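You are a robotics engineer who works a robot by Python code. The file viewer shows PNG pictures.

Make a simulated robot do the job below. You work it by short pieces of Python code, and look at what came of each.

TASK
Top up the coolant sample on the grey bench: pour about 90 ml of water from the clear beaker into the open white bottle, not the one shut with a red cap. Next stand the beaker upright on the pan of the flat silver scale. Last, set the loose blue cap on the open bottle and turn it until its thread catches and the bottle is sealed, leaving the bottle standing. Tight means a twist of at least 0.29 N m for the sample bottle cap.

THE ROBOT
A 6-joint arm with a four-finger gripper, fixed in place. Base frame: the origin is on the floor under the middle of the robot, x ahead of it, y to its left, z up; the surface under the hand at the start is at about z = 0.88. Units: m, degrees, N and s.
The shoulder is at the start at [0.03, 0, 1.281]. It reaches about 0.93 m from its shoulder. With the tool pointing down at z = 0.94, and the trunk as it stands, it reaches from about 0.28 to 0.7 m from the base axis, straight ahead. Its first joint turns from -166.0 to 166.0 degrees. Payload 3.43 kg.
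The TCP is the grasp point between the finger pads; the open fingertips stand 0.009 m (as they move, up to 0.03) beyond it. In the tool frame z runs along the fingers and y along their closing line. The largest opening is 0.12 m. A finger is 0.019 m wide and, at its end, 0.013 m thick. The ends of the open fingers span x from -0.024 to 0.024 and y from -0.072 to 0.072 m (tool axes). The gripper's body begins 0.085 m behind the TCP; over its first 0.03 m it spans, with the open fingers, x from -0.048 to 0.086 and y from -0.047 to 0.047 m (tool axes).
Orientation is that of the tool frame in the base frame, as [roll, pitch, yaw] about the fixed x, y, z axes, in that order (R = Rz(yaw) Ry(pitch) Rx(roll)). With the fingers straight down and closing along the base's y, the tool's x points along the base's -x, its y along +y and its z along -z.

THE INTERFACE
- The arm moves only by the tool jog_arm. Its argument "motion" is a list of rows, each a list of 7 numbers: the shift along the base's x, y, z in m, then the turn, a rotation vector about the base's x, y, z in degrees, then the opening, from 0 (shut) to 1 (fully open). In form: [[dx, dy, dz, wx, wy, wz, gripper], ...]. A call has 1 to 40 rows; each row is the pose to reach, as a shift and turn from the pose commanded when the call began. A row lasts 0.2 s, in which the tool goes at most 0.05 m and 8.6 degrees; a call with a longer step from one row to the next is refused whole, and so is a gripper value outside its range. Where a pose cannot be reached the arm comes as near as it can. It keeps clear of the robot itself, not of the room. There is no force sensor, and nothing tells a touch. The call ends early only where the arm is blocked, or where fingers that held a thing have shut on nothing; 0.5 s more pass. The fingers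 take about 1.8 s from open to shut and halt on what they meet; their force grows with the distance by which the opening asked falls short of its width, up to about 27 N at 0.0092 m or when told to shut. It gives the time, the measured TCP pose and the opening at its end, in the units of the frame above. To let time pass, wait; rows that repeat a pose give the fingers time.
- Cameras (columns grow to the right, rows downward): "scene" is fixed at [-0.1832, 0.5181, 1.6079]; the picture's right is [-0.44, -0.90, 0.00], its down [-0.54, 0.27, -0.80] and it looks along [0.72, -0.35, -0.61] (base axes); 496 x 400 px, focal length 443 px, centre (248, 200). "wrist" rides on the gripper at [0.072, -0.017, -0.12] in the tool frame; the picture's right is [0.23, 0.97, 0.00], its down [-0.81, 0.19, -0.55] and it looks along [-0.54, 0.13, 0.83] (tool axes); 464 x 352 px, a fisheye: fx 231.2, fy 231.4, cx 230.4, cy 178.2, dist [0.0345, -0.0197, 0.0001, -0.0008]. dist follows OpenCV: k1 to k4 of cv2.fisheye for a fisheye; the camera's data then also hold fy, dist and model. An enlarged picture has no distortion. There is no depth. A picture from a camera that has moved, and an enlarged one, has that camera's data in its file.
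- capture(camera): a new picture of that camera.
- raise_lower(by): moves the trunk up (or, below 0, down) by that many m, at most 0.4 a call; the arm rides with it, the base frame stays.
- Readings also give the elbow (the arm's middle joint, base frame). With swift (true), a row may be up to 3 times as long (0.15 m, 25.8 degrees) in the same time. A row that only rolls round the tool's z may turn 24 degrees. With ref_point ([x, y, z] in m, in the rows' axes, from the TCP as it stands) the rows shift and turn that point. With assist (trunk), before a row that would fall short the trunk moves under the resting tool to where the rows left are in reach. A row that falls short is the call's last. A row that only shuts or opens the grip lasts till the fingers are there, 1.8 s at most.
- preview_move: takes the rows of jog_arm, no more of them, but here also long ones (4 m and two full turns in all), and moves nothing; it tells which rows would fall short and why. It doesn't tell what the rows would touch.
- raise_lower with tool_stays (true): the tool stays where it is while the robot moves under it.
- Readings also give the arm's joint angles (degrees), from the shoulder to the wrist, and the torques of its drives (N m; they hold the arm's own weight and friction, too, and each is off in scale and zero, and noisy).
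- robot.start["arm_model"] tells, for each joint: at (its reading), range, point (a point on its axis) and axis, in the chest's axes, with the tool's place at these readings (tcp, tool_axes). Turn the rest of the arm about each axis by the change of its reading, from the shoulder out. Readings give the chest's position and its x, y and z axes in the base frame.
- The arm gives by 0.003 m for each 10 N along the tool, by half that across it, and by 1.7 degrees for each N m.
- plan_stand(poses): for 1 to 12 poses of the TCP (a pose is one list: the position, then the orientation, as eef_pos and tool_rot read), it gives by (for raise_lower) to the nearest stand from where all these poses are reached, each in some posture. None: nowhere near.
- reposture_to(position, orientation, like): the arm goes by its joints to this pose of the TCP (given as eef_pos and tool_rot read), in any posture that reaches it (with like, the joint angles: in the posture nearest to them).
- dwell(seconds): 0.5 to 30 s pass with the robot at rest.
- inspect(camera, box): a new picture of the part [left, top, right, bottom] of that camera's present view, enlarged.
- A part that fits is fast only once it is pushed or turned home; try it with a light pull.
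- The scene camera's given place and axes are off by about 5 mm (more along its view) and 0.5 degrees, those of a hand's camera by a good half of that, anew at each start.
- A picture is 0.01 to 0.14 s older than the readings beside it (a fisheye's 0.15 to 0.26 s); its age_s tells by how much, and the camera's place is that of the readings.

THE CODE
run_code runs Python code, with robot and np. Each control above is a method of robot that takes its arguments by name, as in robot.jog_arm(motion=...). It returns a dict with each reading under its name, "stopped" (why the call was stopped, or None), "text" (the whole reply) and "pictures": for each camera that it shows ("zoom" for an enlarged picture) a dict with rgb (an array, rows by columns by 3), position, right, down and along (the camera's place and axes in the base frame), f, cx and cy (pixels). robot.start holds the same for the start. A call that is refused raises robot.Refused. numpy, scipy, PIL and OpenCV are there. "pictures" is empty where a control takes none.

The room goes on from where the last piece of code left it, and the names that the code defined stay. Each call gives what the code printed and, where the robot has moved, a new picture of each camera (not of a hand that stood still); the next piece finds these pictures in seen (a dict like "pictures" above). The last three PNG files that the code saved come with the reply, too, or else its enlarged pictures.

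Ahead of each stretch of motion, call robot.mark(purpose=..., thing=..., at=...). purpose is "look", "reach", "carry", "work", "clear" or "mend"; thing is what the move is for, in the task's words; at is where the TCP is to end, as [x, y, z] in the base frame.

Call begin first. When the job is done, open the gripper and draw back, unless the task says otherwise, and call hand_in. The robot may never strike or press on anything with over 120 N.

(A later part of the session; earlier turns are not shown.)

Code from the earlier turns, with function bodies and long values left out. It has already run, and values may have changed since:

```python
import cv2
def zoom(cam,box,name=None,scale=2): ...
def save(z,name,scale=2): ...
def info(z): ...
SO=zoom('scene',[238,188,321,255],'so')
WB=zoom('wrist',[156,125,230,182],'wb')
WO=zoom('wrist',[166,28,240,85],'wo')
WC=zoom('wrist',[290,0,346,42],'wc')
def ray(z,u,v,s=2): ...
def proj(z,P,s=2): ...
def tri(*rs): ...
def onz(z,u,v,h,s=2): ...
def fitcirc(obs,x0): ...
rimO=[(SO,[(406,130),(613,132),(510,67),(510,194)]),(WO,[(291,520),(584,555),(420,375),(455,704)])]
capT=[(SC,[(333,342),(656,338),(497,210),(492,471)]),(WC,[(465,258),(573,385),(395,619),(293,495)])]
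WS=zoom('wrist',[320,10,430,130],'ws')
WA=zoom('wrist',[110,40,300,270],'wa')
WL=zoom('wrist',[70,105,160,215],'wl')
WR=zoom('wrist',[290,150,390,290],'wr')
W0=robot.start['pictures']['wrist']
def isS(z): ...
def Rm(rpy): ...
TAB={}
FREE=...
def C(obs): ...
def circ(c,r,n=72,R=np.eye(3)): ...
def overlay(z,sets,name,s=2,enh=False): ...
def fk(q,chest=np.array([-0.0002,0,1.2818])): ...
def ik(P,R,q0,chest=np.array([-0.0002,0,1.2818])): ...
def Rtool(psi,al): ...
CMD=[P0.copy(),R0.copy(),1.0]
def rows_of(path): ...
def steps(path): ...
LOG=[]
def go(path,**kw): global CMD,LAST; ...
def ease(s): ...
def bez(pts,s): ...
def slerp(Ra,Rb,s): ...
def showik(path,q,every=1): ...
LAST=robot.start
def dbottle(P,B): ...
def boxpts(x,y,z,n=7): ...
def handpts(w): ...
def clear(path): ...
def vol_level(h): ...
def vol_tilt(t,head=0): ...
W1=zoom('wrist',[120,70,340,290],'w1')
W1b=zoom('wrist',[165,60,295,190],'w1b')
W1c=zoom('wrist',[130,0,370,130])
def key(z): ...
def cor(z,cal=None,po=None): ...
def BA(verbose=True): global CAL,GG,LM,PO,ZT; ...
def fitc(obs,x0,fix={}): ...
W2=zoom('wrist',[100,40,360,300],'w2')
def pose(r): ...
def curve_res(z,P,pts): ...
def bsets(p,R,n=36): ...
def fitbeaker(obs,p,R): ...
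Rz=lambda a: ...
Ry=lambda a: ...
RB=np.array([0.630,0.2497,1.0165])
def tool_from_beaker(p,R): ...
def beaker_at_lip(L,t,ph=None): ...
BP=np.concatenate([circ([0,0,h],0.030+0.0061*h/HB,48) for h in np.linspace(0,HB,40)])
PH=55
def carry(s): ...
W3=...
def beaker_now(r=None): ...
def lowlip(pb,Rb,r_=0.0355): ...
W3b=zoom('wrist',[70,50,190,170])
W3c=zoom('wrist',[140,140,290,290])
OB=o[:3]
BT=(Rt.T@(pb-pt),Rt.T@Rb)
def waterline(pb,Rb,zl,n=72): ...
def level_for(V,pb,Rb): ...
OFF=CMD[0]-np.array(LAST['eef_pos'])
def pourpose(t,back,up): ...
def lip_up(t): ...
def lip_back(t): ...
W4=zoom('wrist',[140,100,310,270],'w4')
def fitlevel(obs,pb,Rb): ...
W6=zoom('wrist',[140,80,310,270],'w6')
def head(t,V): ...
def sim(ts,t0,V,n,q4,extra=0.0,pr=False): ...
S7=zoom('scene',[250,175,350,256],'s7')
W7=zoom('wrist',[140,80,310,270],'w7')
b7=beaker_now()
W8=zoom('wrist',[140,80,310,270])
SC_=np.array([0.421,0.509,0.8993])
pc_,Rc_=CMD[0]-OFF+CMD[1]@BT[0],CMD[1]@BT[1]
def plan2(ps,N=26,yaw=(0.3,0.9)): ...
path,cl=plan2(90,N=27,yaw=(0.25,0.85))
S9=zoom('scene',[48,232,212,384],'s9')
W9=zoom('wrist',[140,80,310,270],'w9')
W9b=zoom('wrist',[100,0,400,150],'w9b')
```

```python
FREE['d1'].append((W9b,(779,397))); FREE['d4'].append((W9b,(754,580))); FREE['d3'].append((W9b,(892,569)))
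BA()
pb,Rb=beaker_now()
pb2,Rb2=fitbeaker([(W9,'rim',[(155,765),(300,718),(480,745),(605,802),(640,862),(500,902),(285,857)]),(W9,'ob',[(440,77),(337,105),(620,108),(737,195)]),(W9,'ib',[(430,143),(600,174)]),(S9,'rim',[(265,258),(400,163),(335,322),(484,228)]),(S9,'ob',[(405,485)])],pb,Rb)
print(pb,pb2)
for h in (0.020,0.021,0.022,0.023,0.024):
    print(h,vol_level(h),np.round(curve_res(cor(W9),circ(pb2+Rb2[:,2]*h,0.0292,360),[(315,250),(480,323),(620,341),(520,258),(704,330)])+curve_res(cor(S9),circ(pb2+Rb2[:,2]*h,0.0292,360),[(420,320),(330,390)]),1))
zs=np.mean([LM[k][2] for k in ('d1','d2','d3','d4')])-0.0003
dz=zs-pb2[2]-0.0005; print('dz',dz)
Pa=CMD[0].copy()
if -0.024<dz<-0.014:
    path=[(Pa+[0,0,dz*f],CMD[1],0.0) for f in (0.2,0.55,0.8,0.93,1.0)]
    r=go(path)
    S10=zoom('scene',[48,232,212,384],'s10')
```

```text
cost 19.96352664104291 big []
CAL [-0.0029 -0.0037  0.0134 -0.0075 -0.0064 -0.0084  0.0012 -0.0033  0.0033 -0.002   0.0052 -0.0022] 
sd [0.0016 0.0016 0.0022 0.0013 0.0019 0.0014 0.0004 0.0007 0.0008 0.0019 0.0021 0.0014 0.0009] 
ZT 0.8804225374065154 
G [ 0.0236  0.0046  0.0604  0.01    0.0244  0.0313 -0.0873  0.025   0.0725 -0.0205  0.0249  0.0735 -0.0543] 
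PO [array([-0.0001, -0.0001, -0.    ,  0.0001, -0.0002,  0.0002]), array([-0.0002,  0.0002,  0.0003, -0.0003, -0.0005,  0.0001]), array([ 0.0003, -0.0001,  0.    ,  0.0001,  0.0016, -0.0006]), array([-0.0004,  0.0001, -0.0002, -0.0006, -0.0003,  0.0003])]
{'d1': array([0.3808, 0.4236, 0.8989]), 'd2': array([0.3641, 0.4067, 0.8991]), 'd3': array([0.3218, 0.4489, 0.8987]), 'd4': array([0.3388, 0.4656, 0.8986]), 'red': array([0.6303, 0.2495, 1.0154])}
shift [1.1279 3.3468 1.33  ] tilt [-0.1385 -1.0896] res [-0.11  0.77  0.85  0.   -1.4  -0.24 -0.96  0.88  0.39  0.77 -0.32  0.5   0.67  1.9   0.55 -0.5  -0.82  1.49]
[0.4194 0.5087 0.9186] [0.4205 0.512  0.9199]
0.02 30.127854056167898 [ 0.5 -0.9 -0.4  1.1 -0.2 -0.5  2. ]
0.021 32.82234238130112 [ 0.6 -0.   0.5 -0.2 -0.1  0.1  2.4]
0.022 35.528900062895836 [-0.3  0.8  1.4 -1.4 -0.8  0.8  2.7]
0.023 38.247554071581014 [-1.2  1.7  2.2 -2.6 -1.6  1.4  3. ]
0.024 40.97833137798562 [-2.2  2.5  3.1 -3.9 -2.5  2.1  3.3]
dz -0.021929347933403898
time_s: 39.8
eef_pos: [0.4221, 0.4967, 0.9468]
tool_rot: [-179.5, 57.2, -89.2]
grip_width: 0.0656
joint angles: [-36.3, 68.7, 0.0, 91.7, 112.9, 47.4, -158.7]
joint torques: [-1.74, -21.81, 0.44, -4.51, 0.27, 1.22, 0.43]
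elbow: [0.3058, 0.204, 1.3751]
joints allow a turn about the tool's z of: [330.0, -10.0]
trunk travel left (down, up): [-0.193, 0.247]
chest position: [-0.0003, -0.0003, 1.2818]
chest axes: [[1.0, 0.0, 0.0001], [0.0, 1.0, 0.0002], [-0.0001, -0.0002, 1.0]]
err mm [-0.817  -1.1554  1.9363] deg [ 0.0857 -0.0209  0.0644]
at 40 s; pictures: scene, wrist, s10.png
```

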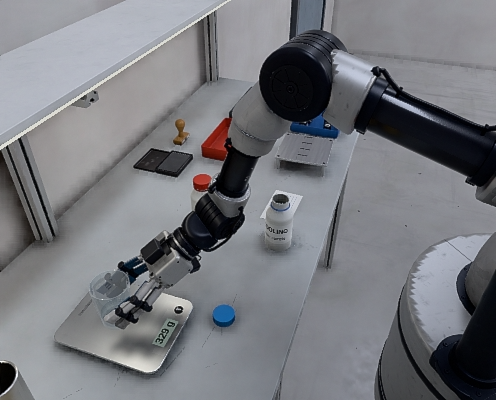

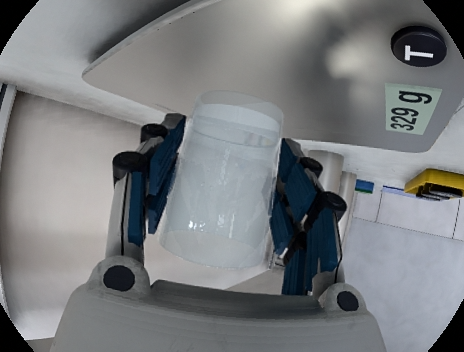

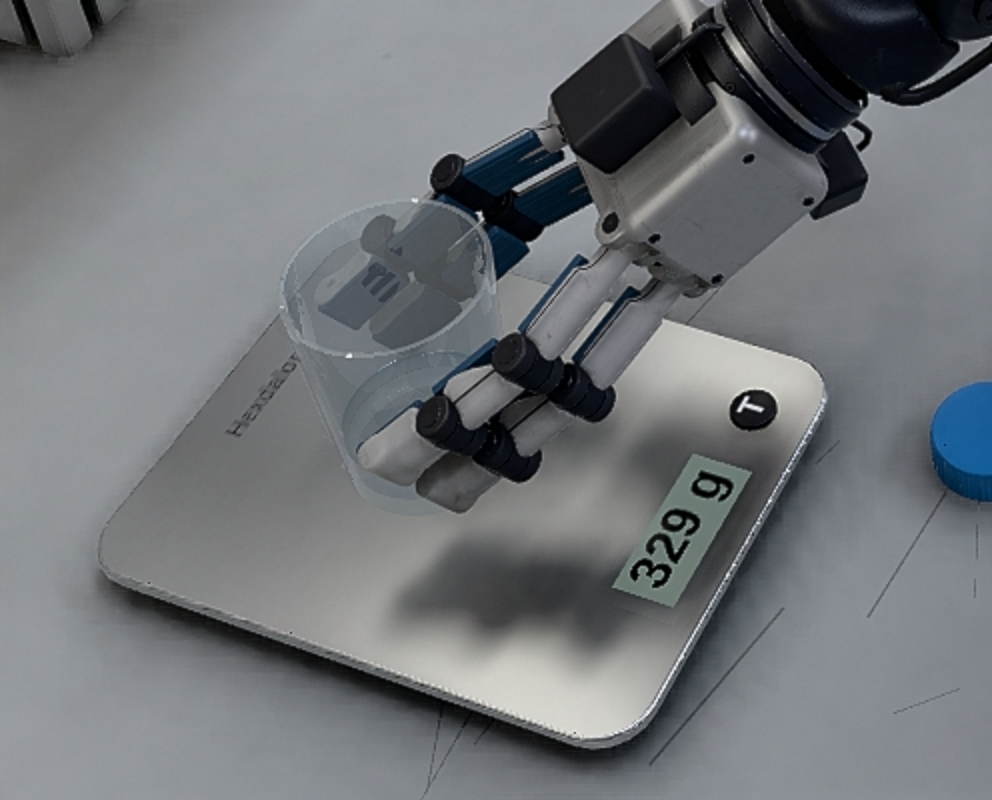

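```python
c_,_=fitc(capT,[0.347,0.32,0.895,0.022]); print('cap',c_); CAP=c_[:3]
o,_=fitc(rimO,[0.492,0.119,1.013,0.02]); print('bottle',o); OB=o[:3]
Pa,Ra=CMD[0].copy(),CMD[1].copy(); OFF=np.array([0.0012,0.0005,0.001])
PC=178; Rc=Rtool(PC,90); Pcap=np.array([CAP[0],CAP[1],0.9135]); Pup=Pcap+[0,0,0.04]
dR=Ra@Rtool(90,33).T
N=24; path=[]
for s in np.arange(1,N+1)/N:
    p=bez([Pa,Pa-0.10*Ra[:,2],[0.39,0.35,1.04],Pup+OFF+[0,0,0.06],Pup+OFF],ease(s))
    e=ease((s-0.18)/0.8); e2=ease((s-0.18)/0.72)
    R=slerp(dR,np.eye(3),e)@Rtool(90+(PC-90)*e,33+57*e2)
    path.append((p,R,0.8-0.22*ease((s-0.55)/0.4)))
Q=BP+[0.4215,0.511,0.899]
from scipy.spatial import cKDTree
kd=cKDTree(Q); db=np.array([kd.query(handpts(g*0.12)@R.T+p)[0].min() for p,R,g in path]); cl=np.array(list(clear(path)))
q=np.array(LAST['joint angles']); qs=[]
for p,R,g in path: q=ik(p,R,q); qs.append(q)
qs=np.array(qs); print(db,cl.min(0),steps(path),qs.min(0),qs.max(0),np.abs(np.diff(qs,axis=0)).max(0),qs[-1])
print('at bottle',ik(OB+[0,0,0.02],Rc,q))
if db.min()>0.009 and cl.min()>0.02 and qs[:,6].min()>-168 and steps(path)[2]<8.6:
    robot.mark(purpose='clear',thing='clear beaker on the scale',at=[float(v) for v in path[7][0]])
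    r=go([(Pa,Ra,0.8)])
    robot.mark(purpose='reach',thing='loose blue cap',at=[float(v) for v in Pcap])
    r=go(path)
    S11=zoom('scene',[48,220,260,391],'s11'); W11=zoom('wrist',[160,80,300,220],'w11')
```

```text
cap [0.3478 0.3196 0.8957 0.0216]
bottle [0.4922 0.1203 1.0129 0.0191]
[0.0125 0.0126 0.0129 0.0138 0.0151 0.0176 0.021  0.0264 0.0335 0.0409 0.046  0.0517 0.0586 0.067  0.0744 0.0814 0.0905 0.0983 0.1018 0.1034 0.1044
 0.1052 0.1055 0.1055] [0.078 0.111 0.033] (24, np.float64(0.01711948716965163), np.float64(8.4150115527918)) [ -45.0681   46.0787   -0.       91.6101   -0.0059   23.1536 -160.6317] [ -28.6629   68.7411   -0.      108.4323  112.5976   48.9559 -127.4584] [ 2.1898  2.3168  0.      2.2215 10.4969  3.3709  5.3948] [ -45.0681   48.5674   -0.      108.2771   -0.0016   23.1536 -132.9351]
at bottle [ -14.5689   40.7177   -0.      103.9195   -0.0028   35.3609 -163.4334]
time_s: 40.8
eef_pos: [0.4217, 0.4973, 0.9436]
tool_rot: [-179.4, 57.2, -89.2]
grip_width: 0.0958
joint angles: [-36.3, 68.9, 0.0, 91.5, 113.0, 47.4, -158.9]
joint torques: [-1.25, -24.03, -0.02, -5.45, 0.5, 1.82, 0.23]
elbow: [0.3062, 0.201, 1.3727]
joints allow a turn about the tool's z of: [330.0, -10.0]
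trunk travel left (down, up): [-0.193, 0.247]
chest position: [-0.0002, 0.0, 1.2818]
chest axes: [[1.0, 0.0, 0.0], [0.0, 1.0, 0.0], [0.0, 0.0, 1.0]]
err mm [-1.217  -0.5554 -1.2637] deg [ 0.0864 -0.0751 -0.0196]
time_s: 46.0
eef_pos: [0.3476, 0.3206, 0.9543]
tool_rot: [180.0, 0.0, -2.0]
grip_width: 0.0691
joint angles: [-45.3, 48.4, 0.0, 108.5, 0.0, 23.1, -132.7]
joint torques: [-1.25, -20.84, -0.16, -4.33, 0.04, -0.07, 0.32]
elbow: [0.2347, 0.2074, 1.4873]
joints allow a turn about the tool's z of: [300.0, -40.0]
trunk travel left (down, up): [-0.193, 0.247]
chest position: [-0.0001, -0.0001, 1.2818]
chest axes: [[1.0, 0.0, 0.0], [0.0, 1.0, 0.0], [0.0, 0.0, 1.0]]
err mm [-1.35    0.4933 -0.2   ] deg [-0.  0.  0.]
at 46 s; pictures: scene, wrist, s11.png, w11.png
```

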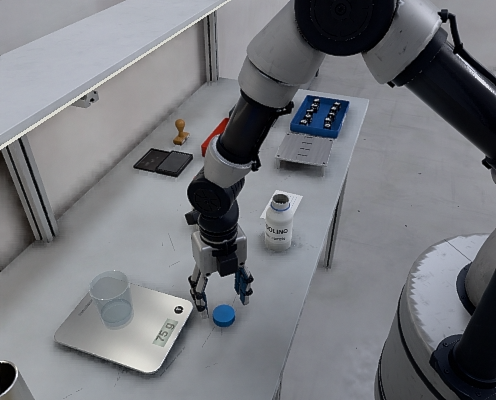

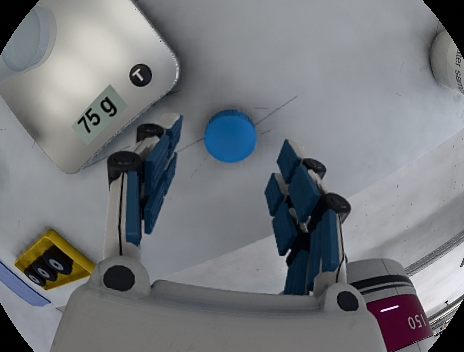

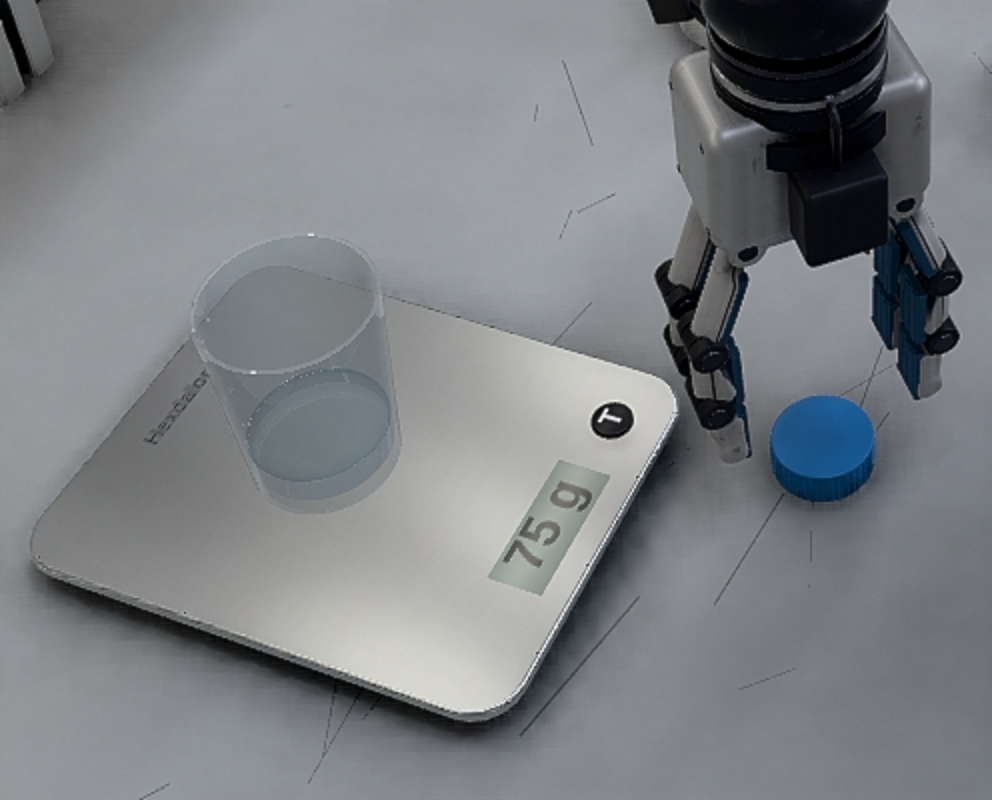

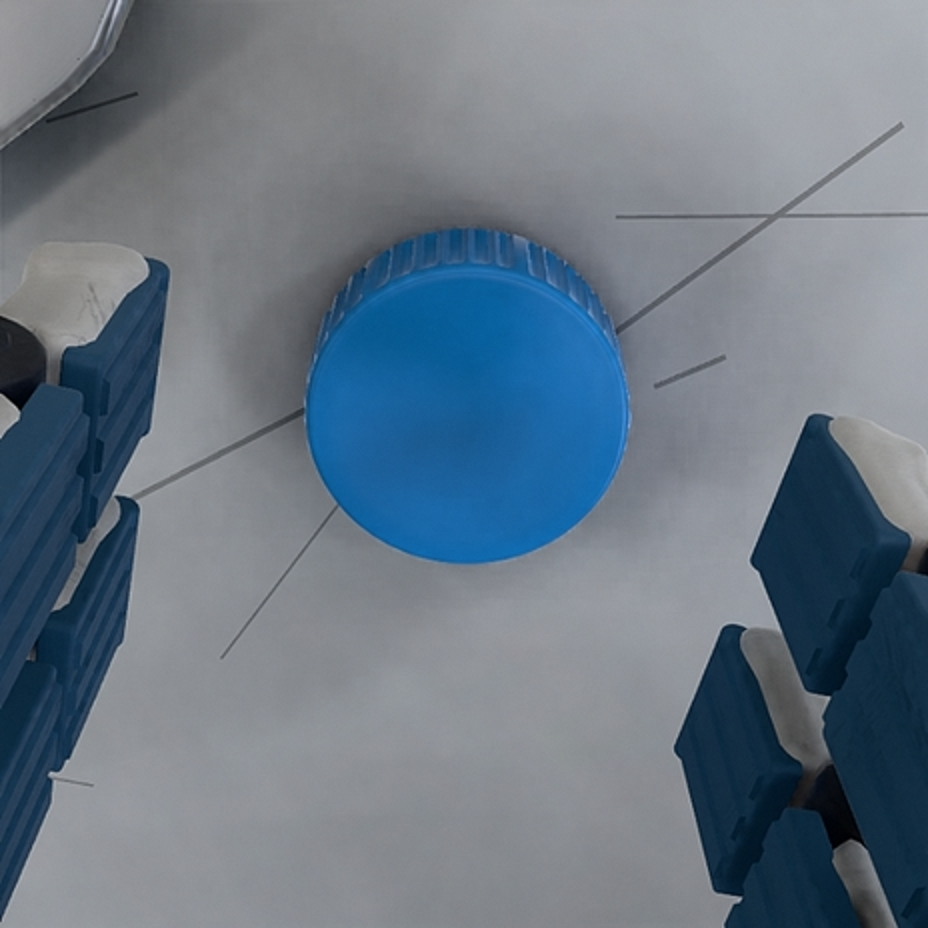

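```python
for k,p in dict(t3=(777,215),t4=(725,357),t5=(655,386),t6=(137,94),t7=(47,121),t8=(903,124)).items(): TAB[k].append((W11,p))
BA()
capT2=capT+[(W11,[(306,412),(629,420),(470,265),(468,564),(350,522),(585,520)])]
c_,e=fitc(capT2,[0.347,0.32,0.895,0.022]); print('cap',c_,e); CAP=c_[:3]
o,e=fitc(rimO,[0.492,0.119,1.013,0.02]); print('bottle',o,e); OB=o[:3]
ring=[(SO,[(388,195),(625,200),(505,273)]),(WO,[(607,540),(435,347),(460,713)])]
print('ring top',fitc(ring,[OB[0],OB[1],0.997,0.022],{0:OB[0],1:OB[1]}))
print('ring top inner',fitc([(SO,[(505,260),(440,245),(570,246)])],[OB[0],OB[1],0.997,0.0191],{0:OB[0],1:OB[1],3:0.0191}))
pt,Rt=pose(LAST)
print('cap in tool',Rt.T@(CAP-pt))
def tipfit(z,pts,r=None):
    pt,Rt=pose(LAST if r is None else r)
    for p,x in pts:
        o,d=ray(cor(z,po={}),*p); o=Rt.T@(o-pt); d=Rt.T@d; print(o+d*(x-o[0])/d[0])
tipfit(W11,[((169,268),0.0236),((150,432),0.0046),((139,505),-0.0046),((123,640),-0.0236),((811,416),0.0236),((752,562),0.0046),((724,627),-0.0046),((675,750),-0.0236)])
```

```text
cost 23.952848298940204 big [('pc', array([-0.6, -2. ]))]
CAL [-0.0028 -0.0032  0.0111 -0.0074 -0.0059 -0.01    0.0012 -0.0031  0.0023 -0.0006  0.0058 -0.0025] 
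sd [0.0016 0.0016 0.0017 0.0014 0.0019 0.0013 0.0004 0.0007 0.0007 0.0018 0.002  0.0014 0.0008] 
ZT 0.8800515945785239 
G [ 0.0238  0.0046  0.0608  0.0101  0.0245  0.0315 -0.088   0.0254  0.0729 -0.0209  0.0253  0.0738 -0.0549] 
PO [array([ 0.0002, -0.0004, -0.0001,  0.0004,  0.0004,  0.0005]), array([-0.0001, -0.001 , -0.0003,  0.0011, -0.0002, -0.0004]), array([-0.    ,  0.0006,  0.0003, -0.0005, -0.0003,  0.0003]), array([ 0.0002, -0.0001,  0.0001,  0.    ,  0.001 , -0.0012]), array([-0.0003,  0.0001, -0.0002, -0.0006, -0.0002,  0.0003])]
{'d1': array([0.3796, 0.4236, 0.8981]), 'd2': array([0.3627, 0.4066, 0.8987]), 'd3': array([0.3203, 0.4488, 0.8982]), 'd4': array([0.3374, 0.4657, 0.8981]), 'red': array([0.6299, 0.2494, 1.0152])}
cap [0.3463 0.3194 0.8955 0.0217] [ 0.06 -0.19  0.09  0.01  0.17  0.21 -0.09  0.21 -0.03  0.   -0.07  0.13 -0.39 -0.2 ]
bottle [0.4915 0.1198 1.0128 0.0191] [ 0.23  0.03 -0.01 -0.04 -0.16 -0.29  0.15  0.04]
ring top (array([0.4915, 0.1198, 0.9968, 0.0219]), array([ 0.28, -0.4 , -0.18,  0.46,  0.11, -0.35,  0.02, -0.09]))
ring top inner (array([0.4915, 0.1198, 0.9975, 0.0191]), array([-0.03, -0.3 ,  0.35,  0.02,  0.03, -0.  ]))
cap in tool [-0.0012  0.0013  0.0588]
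[ 0.0236 -0.0351  0.0205]
[ 0.0046 -0.0351  0.0224]
[-0.0046 -0.0354  0.0227]
[-0.0236 -0.0354  0.0237]
[0.0236 0.0325 0.0205]
[0.0046 0.0332 0.0222]
[-0.0046  0.0331  0.0225]
[-0.0236  0.0334  0.0231]
at 46 s; pictures: none, as the robot has not moved
```

```python
OFF=CMD[0]-pt; print(OFF)
Pcap=np.array([CAP[0],CAP[1]-0.0003,0.9115]); Pa=CMD[0].copy()
N=6
path=[(Pa+(Pcap+OFF-Pa)*ease(s),Rc,0.58-0.08*ease(s)) for s in np.arange(1,N+1)/N]+[(Pcap+OFF,Rc,0.0)]
r=go(path); RC=r
W12=zoom('wrist',[160,80,300,220],'w12'); S12=zoom('scene',[186,280,262,341],'s12')
```

```text
[ 0.0014 -0.0005  0.0002]
time_s: 48.6
eef_pos: [0.3456, 0.3164, 0.9109]
tool_rot: [180.0, 0.0, -2.0]
grip_width: 0.0419
joint angles: [-45.0, 54.6, 0.0, 107.0, 0.1, 18.4, -133.1]
joint torques: [-1.24, -20.74, 0.02, -3.98, -0.08, -0.18, 0.28]
elbow: [0.248, 0.2195, 1.4585]
joints allow a turn about the tool's z of: [300.0, -40.0]
trunk travel left (down, up): [-0.193, 0.247]
chest position: [-0.0002, 0.0, 1.2818]
chest axes: [[1.0, 0.0, 0.0], [0.0, 1.0, 0.0], [0.0, 0.0, 1.0]]
err mm [-2.0983 -2.169  -0.8   ] deg [-0.  0.  0.]
at 49 s; pictures: scene, wrist, w12.png, s12.png
```

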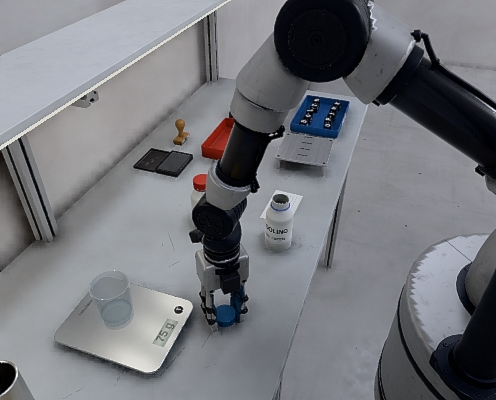

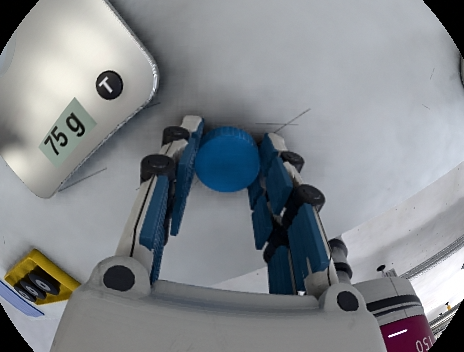

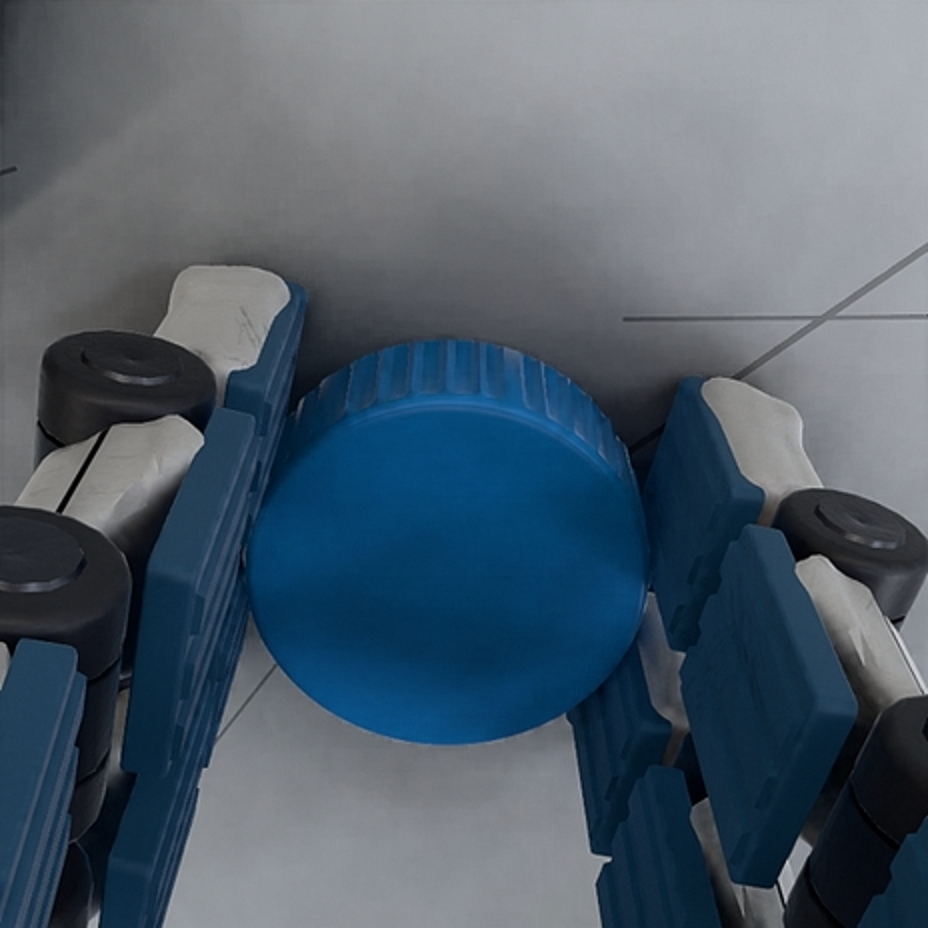

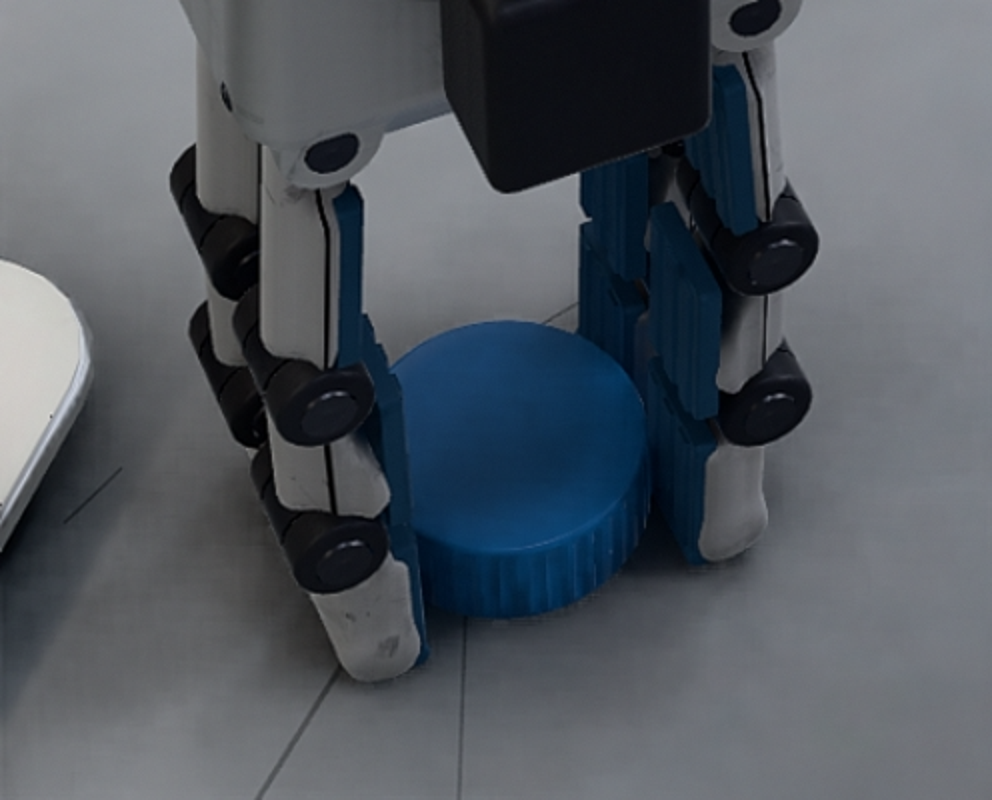

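```python
errs={0:[0,0,0]}
views=[(W0,robot.start,[0,0,0]),(W1,LOG[0],[-1.5537,-1.0161,-2.6715]),(W1b,LOG[0],[-1.5537,-1.0161,-2.6715]),(W2,LOG[1],[-2.5977,-1.1047,-0.1803]),(W3,LOG[2],[-0.8972,0.0186,-1.8725]),(W3c,LOG[2],[-0.8972,0.0186,-1.8725]),(W4,LOG[3],[-0.9725,0.0475,-0.9623]),(W6,LOG[3],[-0.9725,0.0475,-0.9623]),(W8,LOG[4],[-2.7945,-0.9268,-1.0928]),(W9,LOG[5],[-2.417,-0.4554,-0.593]),(W11,LOG[8],[-1.35,0.4933,-0.2]),(W12,LOG[9],[-2.0983,-2.169,-0.8])]
E0=np.array([-0.0016,-0.0005,-0.0005])
for z,r,e in views:
    pt,Rt=pose(r); ptrue=pt-np.array(e)/1000+E0
    print(Rt.T@(z['position']-pt),Rt.T@(z['position']-ptrue),Rt.T@z['along'])
```

```text
[ 0.0745 -0.0176 -0.1187] [ 0.0729 -0.0171 -0.1192] [-0.5379  0.127   0.8334]
[ 0.0726 -0.0174 -0.1199] [ 0.0746 -0.0179 -0.119 ] [-0.5385  0.1287  0.8327]
[ 0.0726 -0.0174 -0.1199] [ 0.0746 -0.0179 -0.119 ] [-0.5385  0.1287  0.8327]
[ 0.0733 -0.0143 -0.1208] [ 0.0737 -0.0141 -0.122 ] [-0.5374  0.1256  0.834 ]
[ 0.0737 -0.0166 -0.1201] [ 0.0732 -0.0169 -0.1186] [-0.5385  0.1258  0.8332]
[ 0.0737 -0.0167 -0.1206] [ 0.0732 -0.017  -0.1191] [-0.5391  0.1256  0.8328]
[ 0.0726 -0.0156 -0.1204] [ 0.0718 -0.0158 -0.1199] [-0.5387  0.1276  0.8327]
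[ 0.0727 -0.0157 -0.1204] [ 0.0719 -0.0159 -0.1199] [-0.5388  0.1277  0.8327]
[ 0.0714 -0.0184 -0.1202] [ 0.0725 -0.0177 -0.1197] [-0.5365  0.1286  0.8341]
[ 0.0719 -0.0176 -0.1193] [ 0.072  -0.0168 -0.1193] [-0.539   0.1281  0.8325]
[ 0.0723 -0.0181 -0.1203] [ 0.0725 -0.0191 -0.1206] [-0.5375  0.1261  0.8338]
[ 0.0729 -0.017  -0.1173] [ 0.0724 -0.0153 -0.117 ] [-0.539   0.129   0.8323]
at 49 s; pictures: none, as the robot has not moved
```

```python
CT=np.array([0.0728,-0.0168,-0.1195])
def denoise(zs,r,e):
    pt,Rt=pose(r); ptrue=pt-np.array(e)/1000+E0
    pos=0.75*(ptrue+Rt@CT)+0.125*(pt+Rt@CT)+0.125*np.mean([z['position'] for z in zs],0)
    for z in zs: z['position']=pos.copy()
    return pos-Rt@CT
P0=denoise([W0,WB,WO,WC,WS,WA,WL,WR],robot.start,[0,0,0])
denoise([W1,W1b,W1c],LOG[0],views[1][2]); denoise([W3,W3b,W3c],LOG[2],views[4][2]); denoise([W9,W9b],LOG[5],views[9][2]); denoise([W11],LOG[8],views[10][2]); pt12=denoise([W12],LOG[9],views[11][2])
TAB['t3'].append((W12,(826,318))); TAB['t6'].append((W12,(16,169))); TAB['v1']=[(WC,(236,637)),(W11,(616,217)),(W12,(623,319))]
BA()
o,e=fitc(rimO,[0.492,0.119,1.013,0.02]); print('bottle',o,e); OB=o[:3]
c_,e=fitc([(W12,[(247,560),(648,585),(440,393),(440,744),(300,688),(580,702),(580,438)]),(S12,[(510,320),(510,554),(645,430)])],[0.347,0.32,0.895,0.022]); print(c_,e)
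CAPT=Rc.T@(c_[:3]-pt12); print('cap top in tool',CAPT, 'cap height',c_[2]-ZT)
tipfit(W12,[((307,293),0.0236),((683,380),0.0236)],dict(eef_pos=pt12,tool_rot=LAST['tool_rot']))
OFF=-E0
HC=0.0155
Pseat=OB+[0,0,CAPT[2]+HC]   # TCP when the cap's lower edge is level with the rim
Pa=CMD[0].copy(); Pe=Pseat+[0,0,0.014]+OFF; N=16
path=[(bez([Pa,Pa+[0,0,0.14],[0.42,0.22,1.11],Pe+[0,0,0.05],Pe],ease(s)),Rc,0.0) for s in np.arange(1,N+1)/N]
cl=np.array(list(clear([(p,R,0.35) for p,R,g in path]))); print(cl.T,steps(path))
if cl[:,:2].min()>0.01:
    robot.mark(purpose='carry',thing='blue cap to the open white bottle',at=[float(v) for v in Pseat])
    r=go(path)
    W13=zoom('wrist',[160,60,300,200],'w13'); S13=zoom('scene',[242,160,322,225],'s13')
```

```text
cost 27.229547314057978 big [('pc', array([-0.6, -1.9]))]
CAL [-0.0015 -0.0031  0.0124 -0.007  -0.0065 -0.0092  0.0009 -0.0048  0.0018 -0.0022  0.0048 -0.003 ] 
sd [0.0016 0.0015 0.0015 0.0014 0.0019 0.0012 0.0004 0.0006 0.0006 0.0018 0.002  0.0014 0.0008] 
ZT 0.8801560279395096 
G [ 0.0237  0.0046  0.0605  0.0091  0.0246  0.0313 -0.0885  0.0252  0.0726 -0.0216  0.0252  0.0735 -0.0554] 
PO [array([ 0.0002, -0.0002, -0.    ,  0.0003,  0.0006,  0.0003]), array([ 0.0002, -0.0004, -0.    ,  0.0004,  0.0002, -0.    ]), array([-0.0005,  0.0001, -0.0003, -0.    , -0.0006, -0.0004]), array([ 0.    ,  0.0022,  0.0004, -0.0006, -0.0003,  0.0005]), array([ 0.0002,  0.    ,  0.0003, -0.0005,  0.0009, -0.001 ]), array([-0.0009, -0.    , -0.0005, -0.0001, -0.0005,  0.0002])]
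{'d1': array([0.38  , 0.4226, 0.8981]), 'd2': array([0.3631, 0.4057, 0.8987]), 'd3': array([0.3208, 0.4478, 0.8981]), 'd4': array([0.3379, 0.4647, 0.898 ]), 'red': array([0.6298, 0.2486, 1.0153])}
bottle [0.4913 0.1193 1.013  0.0191] [ 0.25  0.02 -0.01 -0.05 -0.14 -0.31  0.15  0.03]
[0.3465 0.3174 0.8954 0.0217] [ 0.16  0.03 -0.16 -0.12 -0.05 -0.12 -0.01  0.08 -0.    0.15]
cap top in tool [0.0005 0.0003 0.0154] cap height 0.015265448789114289
[ 0.0236 -0.0205  0.0276]
[0.0236 0.0207 0.0277]
[[0.148 0.151 0.155 0.146 0.132 0.117 0.097 0.071 0.053 0.048 0.046 0.04  0.032 0.024 0.018 0.016]
 [0.166 0.171 0.174 0.178 0.182 0.186 0.179 0.165 0.149 0.139 0.133 0.129 0.127 0.125 0.123 0.122]
 [0.008 0.025 0.05  0.078 0.107 0.133 0.154 0.17  0.179 0.181 0.179 0.173 0.165 0.157 0.151 0.149]] (16, np.float64(0.03743892560099709), np.float64(0.0))
time_s: 52.1
eef_pos: [0.4916, 0.1198, 1.0578]
tool_rot: [180.0, 0.1, -2.0]
grip_width: 0.0419
joint angles: [-14.5, 37.7, 0.0, 103.9, 0.0, 38.4, -163.6]
joint torques: [-1.66, -20.28, 0.07, -6.76, -0.03, -0.09, 0.4]
elbow: [0.2658, 0.0588, 1.5356]
joints allow a turn about the tool's z of: [330.0, -10.0]
trunk travel left (down, up): [-0.193, 0.247]
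chest position: [-0.0002, 0.0, 1.2818]
chest axes: [[1.0, 0.0, 0.0], [0.0, 1.0, 0.0], [0.0, 0.0, 1.0]]
err mm [-1.3122  0.0325 -0.6635] deg [0.0035 0.0999 0.    ]
at 52 s; pictures: scene, wrist, w13.png, s13.png
```

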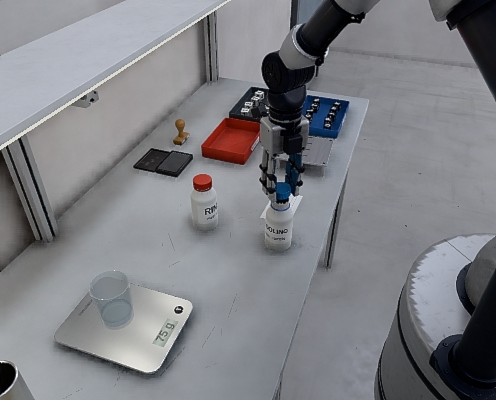

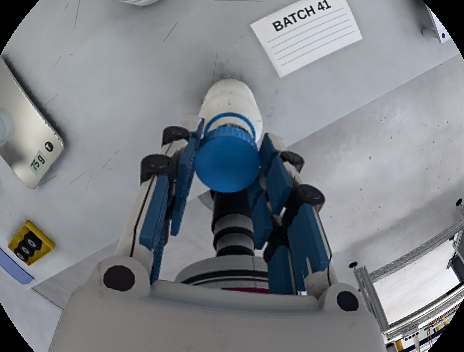

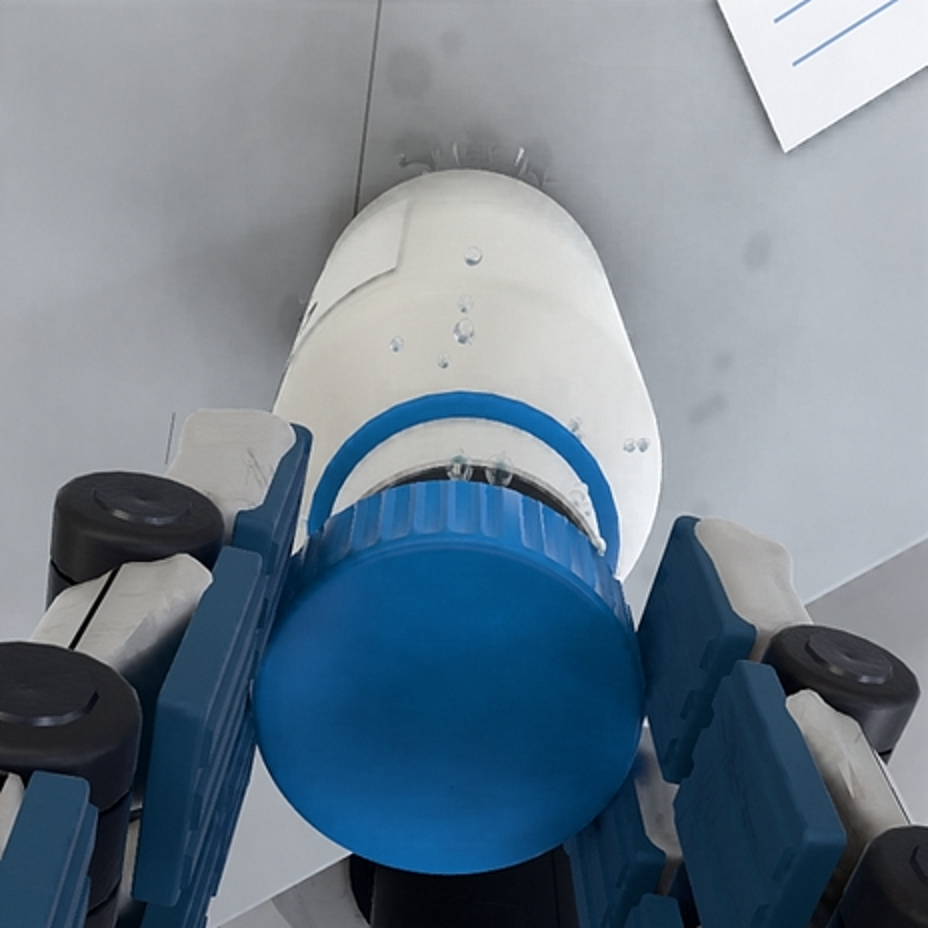

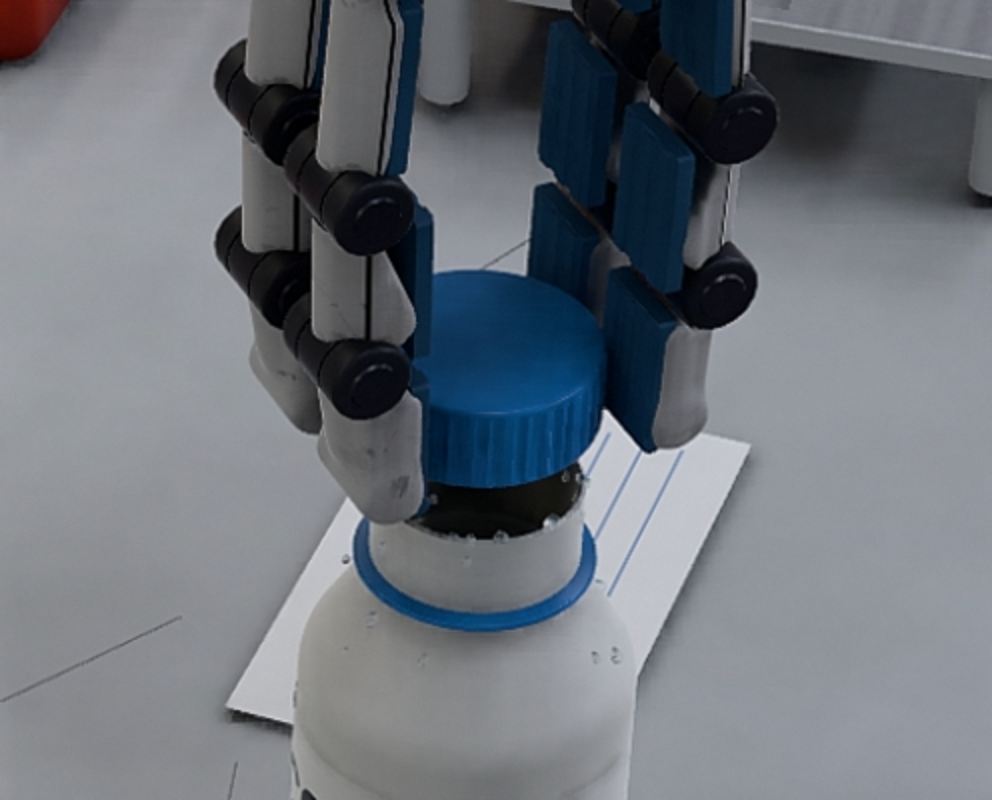

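```python
pt13=denoise([W13],LAST,[-1.3122,0.0325,-0.6635])
cap,e=fitc([(W13,[(254,700),(644,705),(440,538),(445,875),(310,822),(580,828),(580,583)]),(S13,[(475,270),(475,415),(605,342),(560,397)])],[OB[0],OB[1],1.042,0.0217]); print('cap',cap,e)
rg,e=fitc([(W13,[(465,391),(313,500),(350,433),(570,432),(620,535)]),(S13,[(352,545),(597,552),(475,626)])],[OB[0],OB[1],0.997,0.022]); print('ring',rg,e)
nk,e=fitc([(W13,[(462,417),(335,500),(370,451),(550,448),(597,520)]),(S13,[(475,614),(369,548),(582,552)])],[OB[0],OB[1],0.997,0.019]); print('neck',nk,e)
rm,e=fitc([(W13,[(460,458),(385,478),(545,481)]),(S13,[(480,542),(584,478)])],[OB[0],OB[1],1.013,0.019],{3:0.0191}); print('rim',rm,e)
print('cap-neck',cap[:3]-nk[:3],cap[:3]-rg[:3],cap[:3]-rm[:3],'cap in tool',Rc.T@(cap[:3]-pt13))
```

```text
cap [0.492  0.1195 1.0431 0.0214] [ 0.07 -0.35  0.06 -0.33  0.02 -0.06 -0.06  0.25 -0.46  0.32  0.53]
ring [0.4923 0.118  0.9959 0.0217] [ 0.24  0.5   0.07  0.14 -0.39 -0.74  0.24 -0.16]
neck [0.4919 0.118  0.9965 0.0189] [ 0.2   0.34  0.36  0.09 -0.42 -0.13 -0.81  0.29]
rim [0.4919 0.1187 1.013  0.0191] [ 0.13  0.58 -0.38 -0.08  0.6  -0.09]
cap-neck [0.0001 0.0014 0.0466] [-0.0004  0.0014  0.0473] [0.     0.0008 0.0301] cap in tool [ 0.0006 -0.0001  0.0148]
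at 52 s; pictures: none, as the robot has not moved
```

```python
Pa=CMD[0].copy(); AX=Pa[:2]+[0,-0.0011]; ZC0=Pa[2]-cap[2]   # commanded z minus cap-top z
def PZ(zcap): return np.array([AX[0],AX[1],zcap+ZC0])
path=[(PZ(z),Rc,0.0) for z in (1.040,1.034,1.029,1.025,1.0215,1.0185,1.0165)]
r=go(path)
def look(n):
    w=zoom('wrist',[160,60,300,200],'w%d'%n); s=zoom('scene',[228,172,330,254],'s%d'%n); return w,s
W14,S14=look(14)
```

```text
time_s: 53.7
eef_pos: [0.4923, 0.1185, 1.0329]
tool_rot: [180.0, 0.0, -2.0]
grip_width: 0.0419
joint angles: [-14.3, 40.6, 0.0, 104.1, 0.1, 35.4, -163.8]
joint torques: [-1.16, -17.67, 0.22, -5.11, -0.11, -0.29, 0.37]
elbow: [0.2801, 0.0629, 1.5257]
joints allow a turn about the tool's z of: [330.0, -10.0]
trunk travel left (down, up): [-0.193, 0.247]
chest position: [-0.0007, -0.0001, 1.2818]
chest axes: [[1.0, 0.0, 0.0004], [0.0, 1.0, 0.0], [-0.0004, 0.0, 1.0]]
err mm [-0.6122 -0.1675  1.0525] deg [-0.  0.  0.]
at 54 s; pictures: scene, wrist, w14.png, s14.png
```

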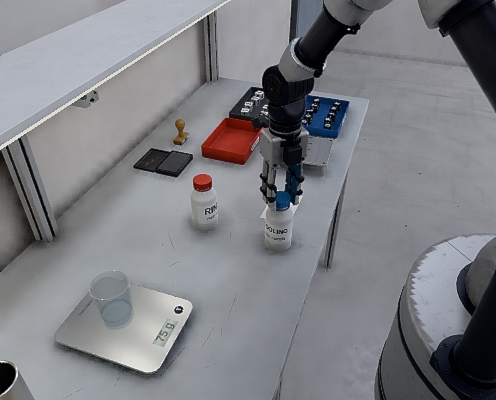

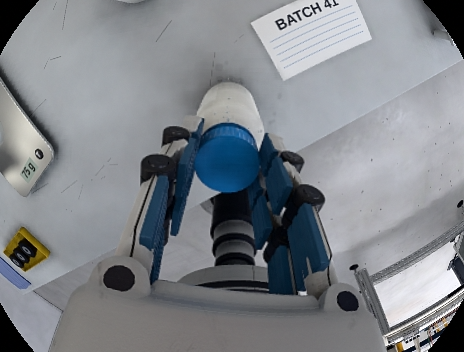

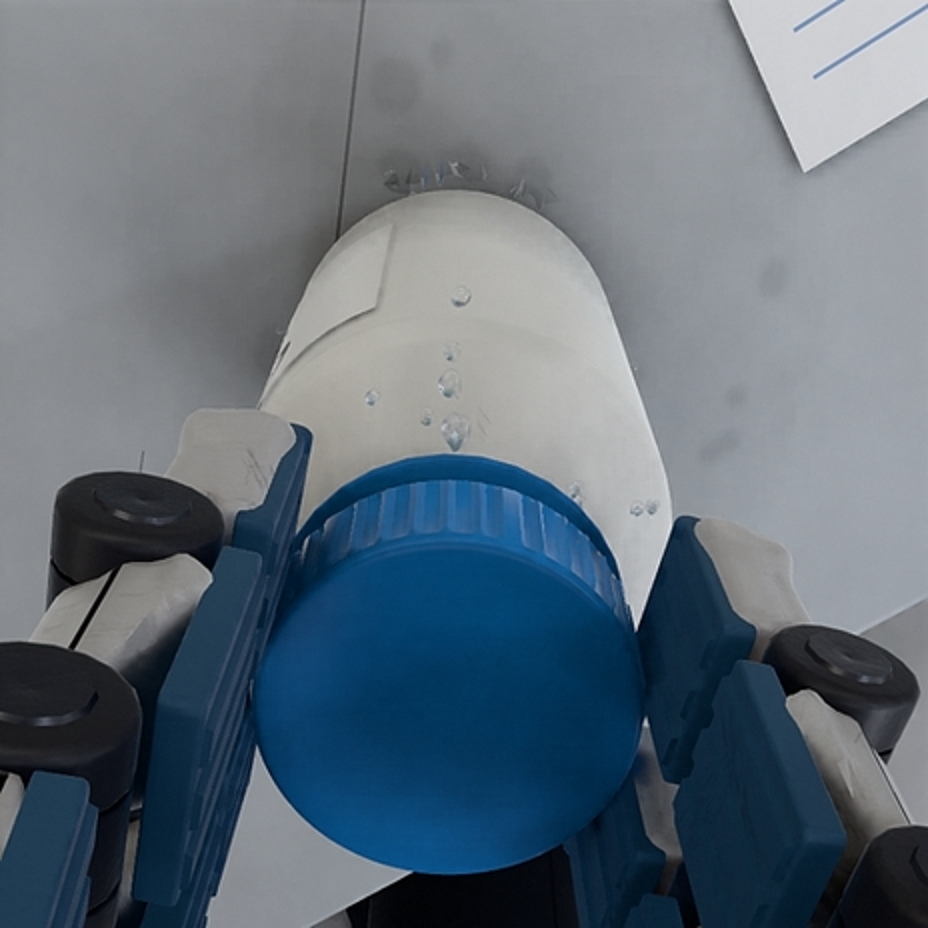

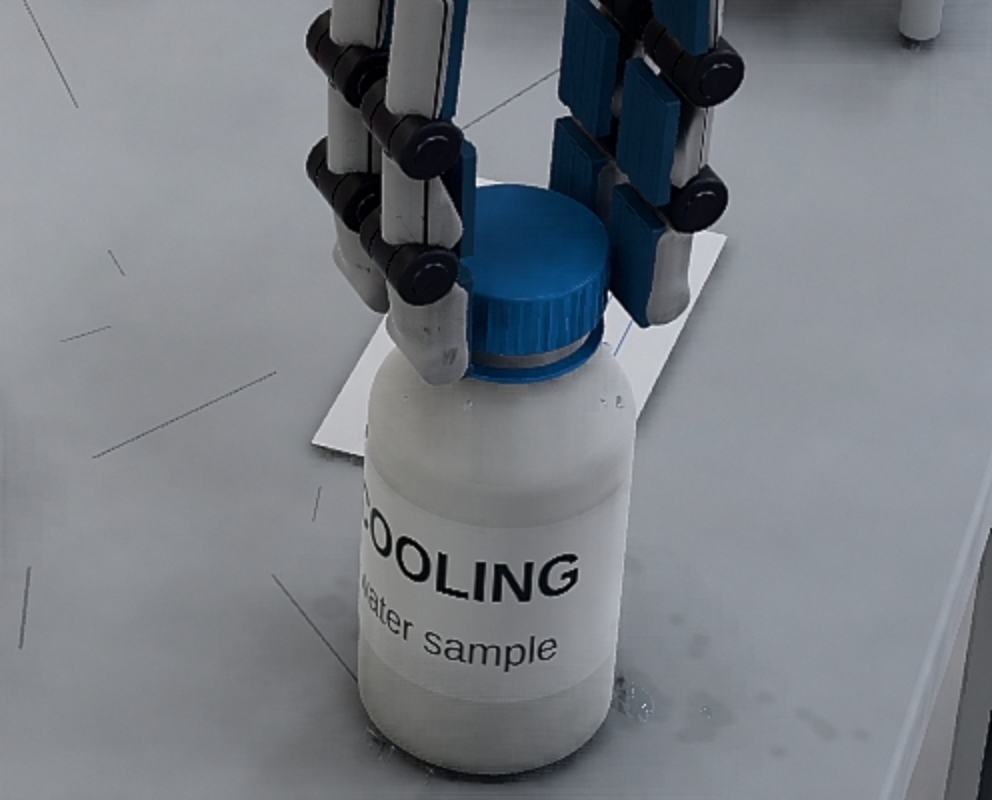

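```python
from scipy.ndimage import map_coordinates
def unwrap(z):
    a=np.radians(np.arange(95,205,0.5)); h=np.arange(0.915,0.955,0.0005)
    A,H=np.meshgrid(a,h); P=np.stack([OB[0]+0.0303*np.cos(A),OB[1]+0.0303*np.sin(A),H],-1).reshape(-1,3)
    uv=proj(cor(z),P,1)-0.5; g=z['rgb'].astype(np.float32).mean(2)
    return map_coordinates(g,[uv[:,1],uv[:,0]],order=1).reshape(A.shape).astype(np.float32)
U0=unwrap(S14)
def label_turn(z):
    U=unwrap(z); T=U0[5:-5,90:170]; m=cv2.matchTemplate(U,T,cv2.TM_CCOEFF_NORMED); j=np.unravel_index(m.argmax(),m.shape)
    return (j[1]-90)*0.5,j[0]-5,round(float(m.max()),2)
def capz(z):
    d=OB[:2]-cor(z)['position'][:2]; d/=np.linalg.norm(d); hs=np.arange(1.008,1.028,0.0001)
    P=np.c_[np.tile(OB[:2]+0.0217*d,(len(hs),1)),hs]; uv=proj(cor(z),P,1)-0.5; g=z['rgb'][:,:,0].astype(float)
    v=np.mean([map_coordinates(g,[uv[:,1],uv[:,0]+k],order=1) for k in (-2,-1,0,1,2)],0)
    return round(hs[np.argmax(v>(v[:20].mean()+v[-30:].mean())/2)],4)
print(capz(S14),label_turn(S14),label_turn(SO))
TURN=0; ZCMD=1.0165
def turn(angles,zs):
    global TURN,ZCMD
    r=go([(PZ(z),Rtool(PC-a,90),0.0) for a,z in zip(angles,zs)]); TURN=angles[-1]; ZCMD=zs[-1]; return r
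robot.mark(purpose='work',thing='screw the blue cap onto the open white bottle',at=[float(v) for v in PZ(1.015)+E0])
ang=[6,20,40,62,84,106,128,150,168,176]
r=turn(ang,np.interp(ang,[0,40,176],[1.0165,1.0145,1.0122]))
W15,S15=look(15); print(capz(S15),label_turn(S15))
```

```text
1.0189 (np.float64(0.0), np.int64(0), 1.0) (np.float64(0.5), np.int64(0), 0.97)
time_s: 56.7
eef_pos: [0.4922, 0.1188, 1.0307]
tool_rot: [-179.9, 0.2, -177.7]
grip_width: 0.0419
joint angles: [-14.5, 40.7, 0.0, 104.3, -0.2, 34.9, 12.3]
joint torques: [-0.98, -15.31, 0.37, -4.5, 0.06, -0.27, 0.44]
elbow: [0.2818, 0.065, 1.5247]
joints allow a turn about the tool's z of: [160.0, -180.0]
trunk travel left (down, up): [-0.193, 0.247]
chest position: [0.0001, 0.0001, 1.2809]
chest axes: [[1.0, 0.0, 0.0006], [0.0, 1.0, 0.0002], [-0.0006, -0.0002, 1.0]]
err mm [-0.7122  0.1325  3.1525] deg [-0.0924 -0.2036  0.2998]
1.0166 (np.float64(-1.0), np.int64(0), 0.98)
at 57 s; pictures: scene, wrist, w15.png, s15.png
```

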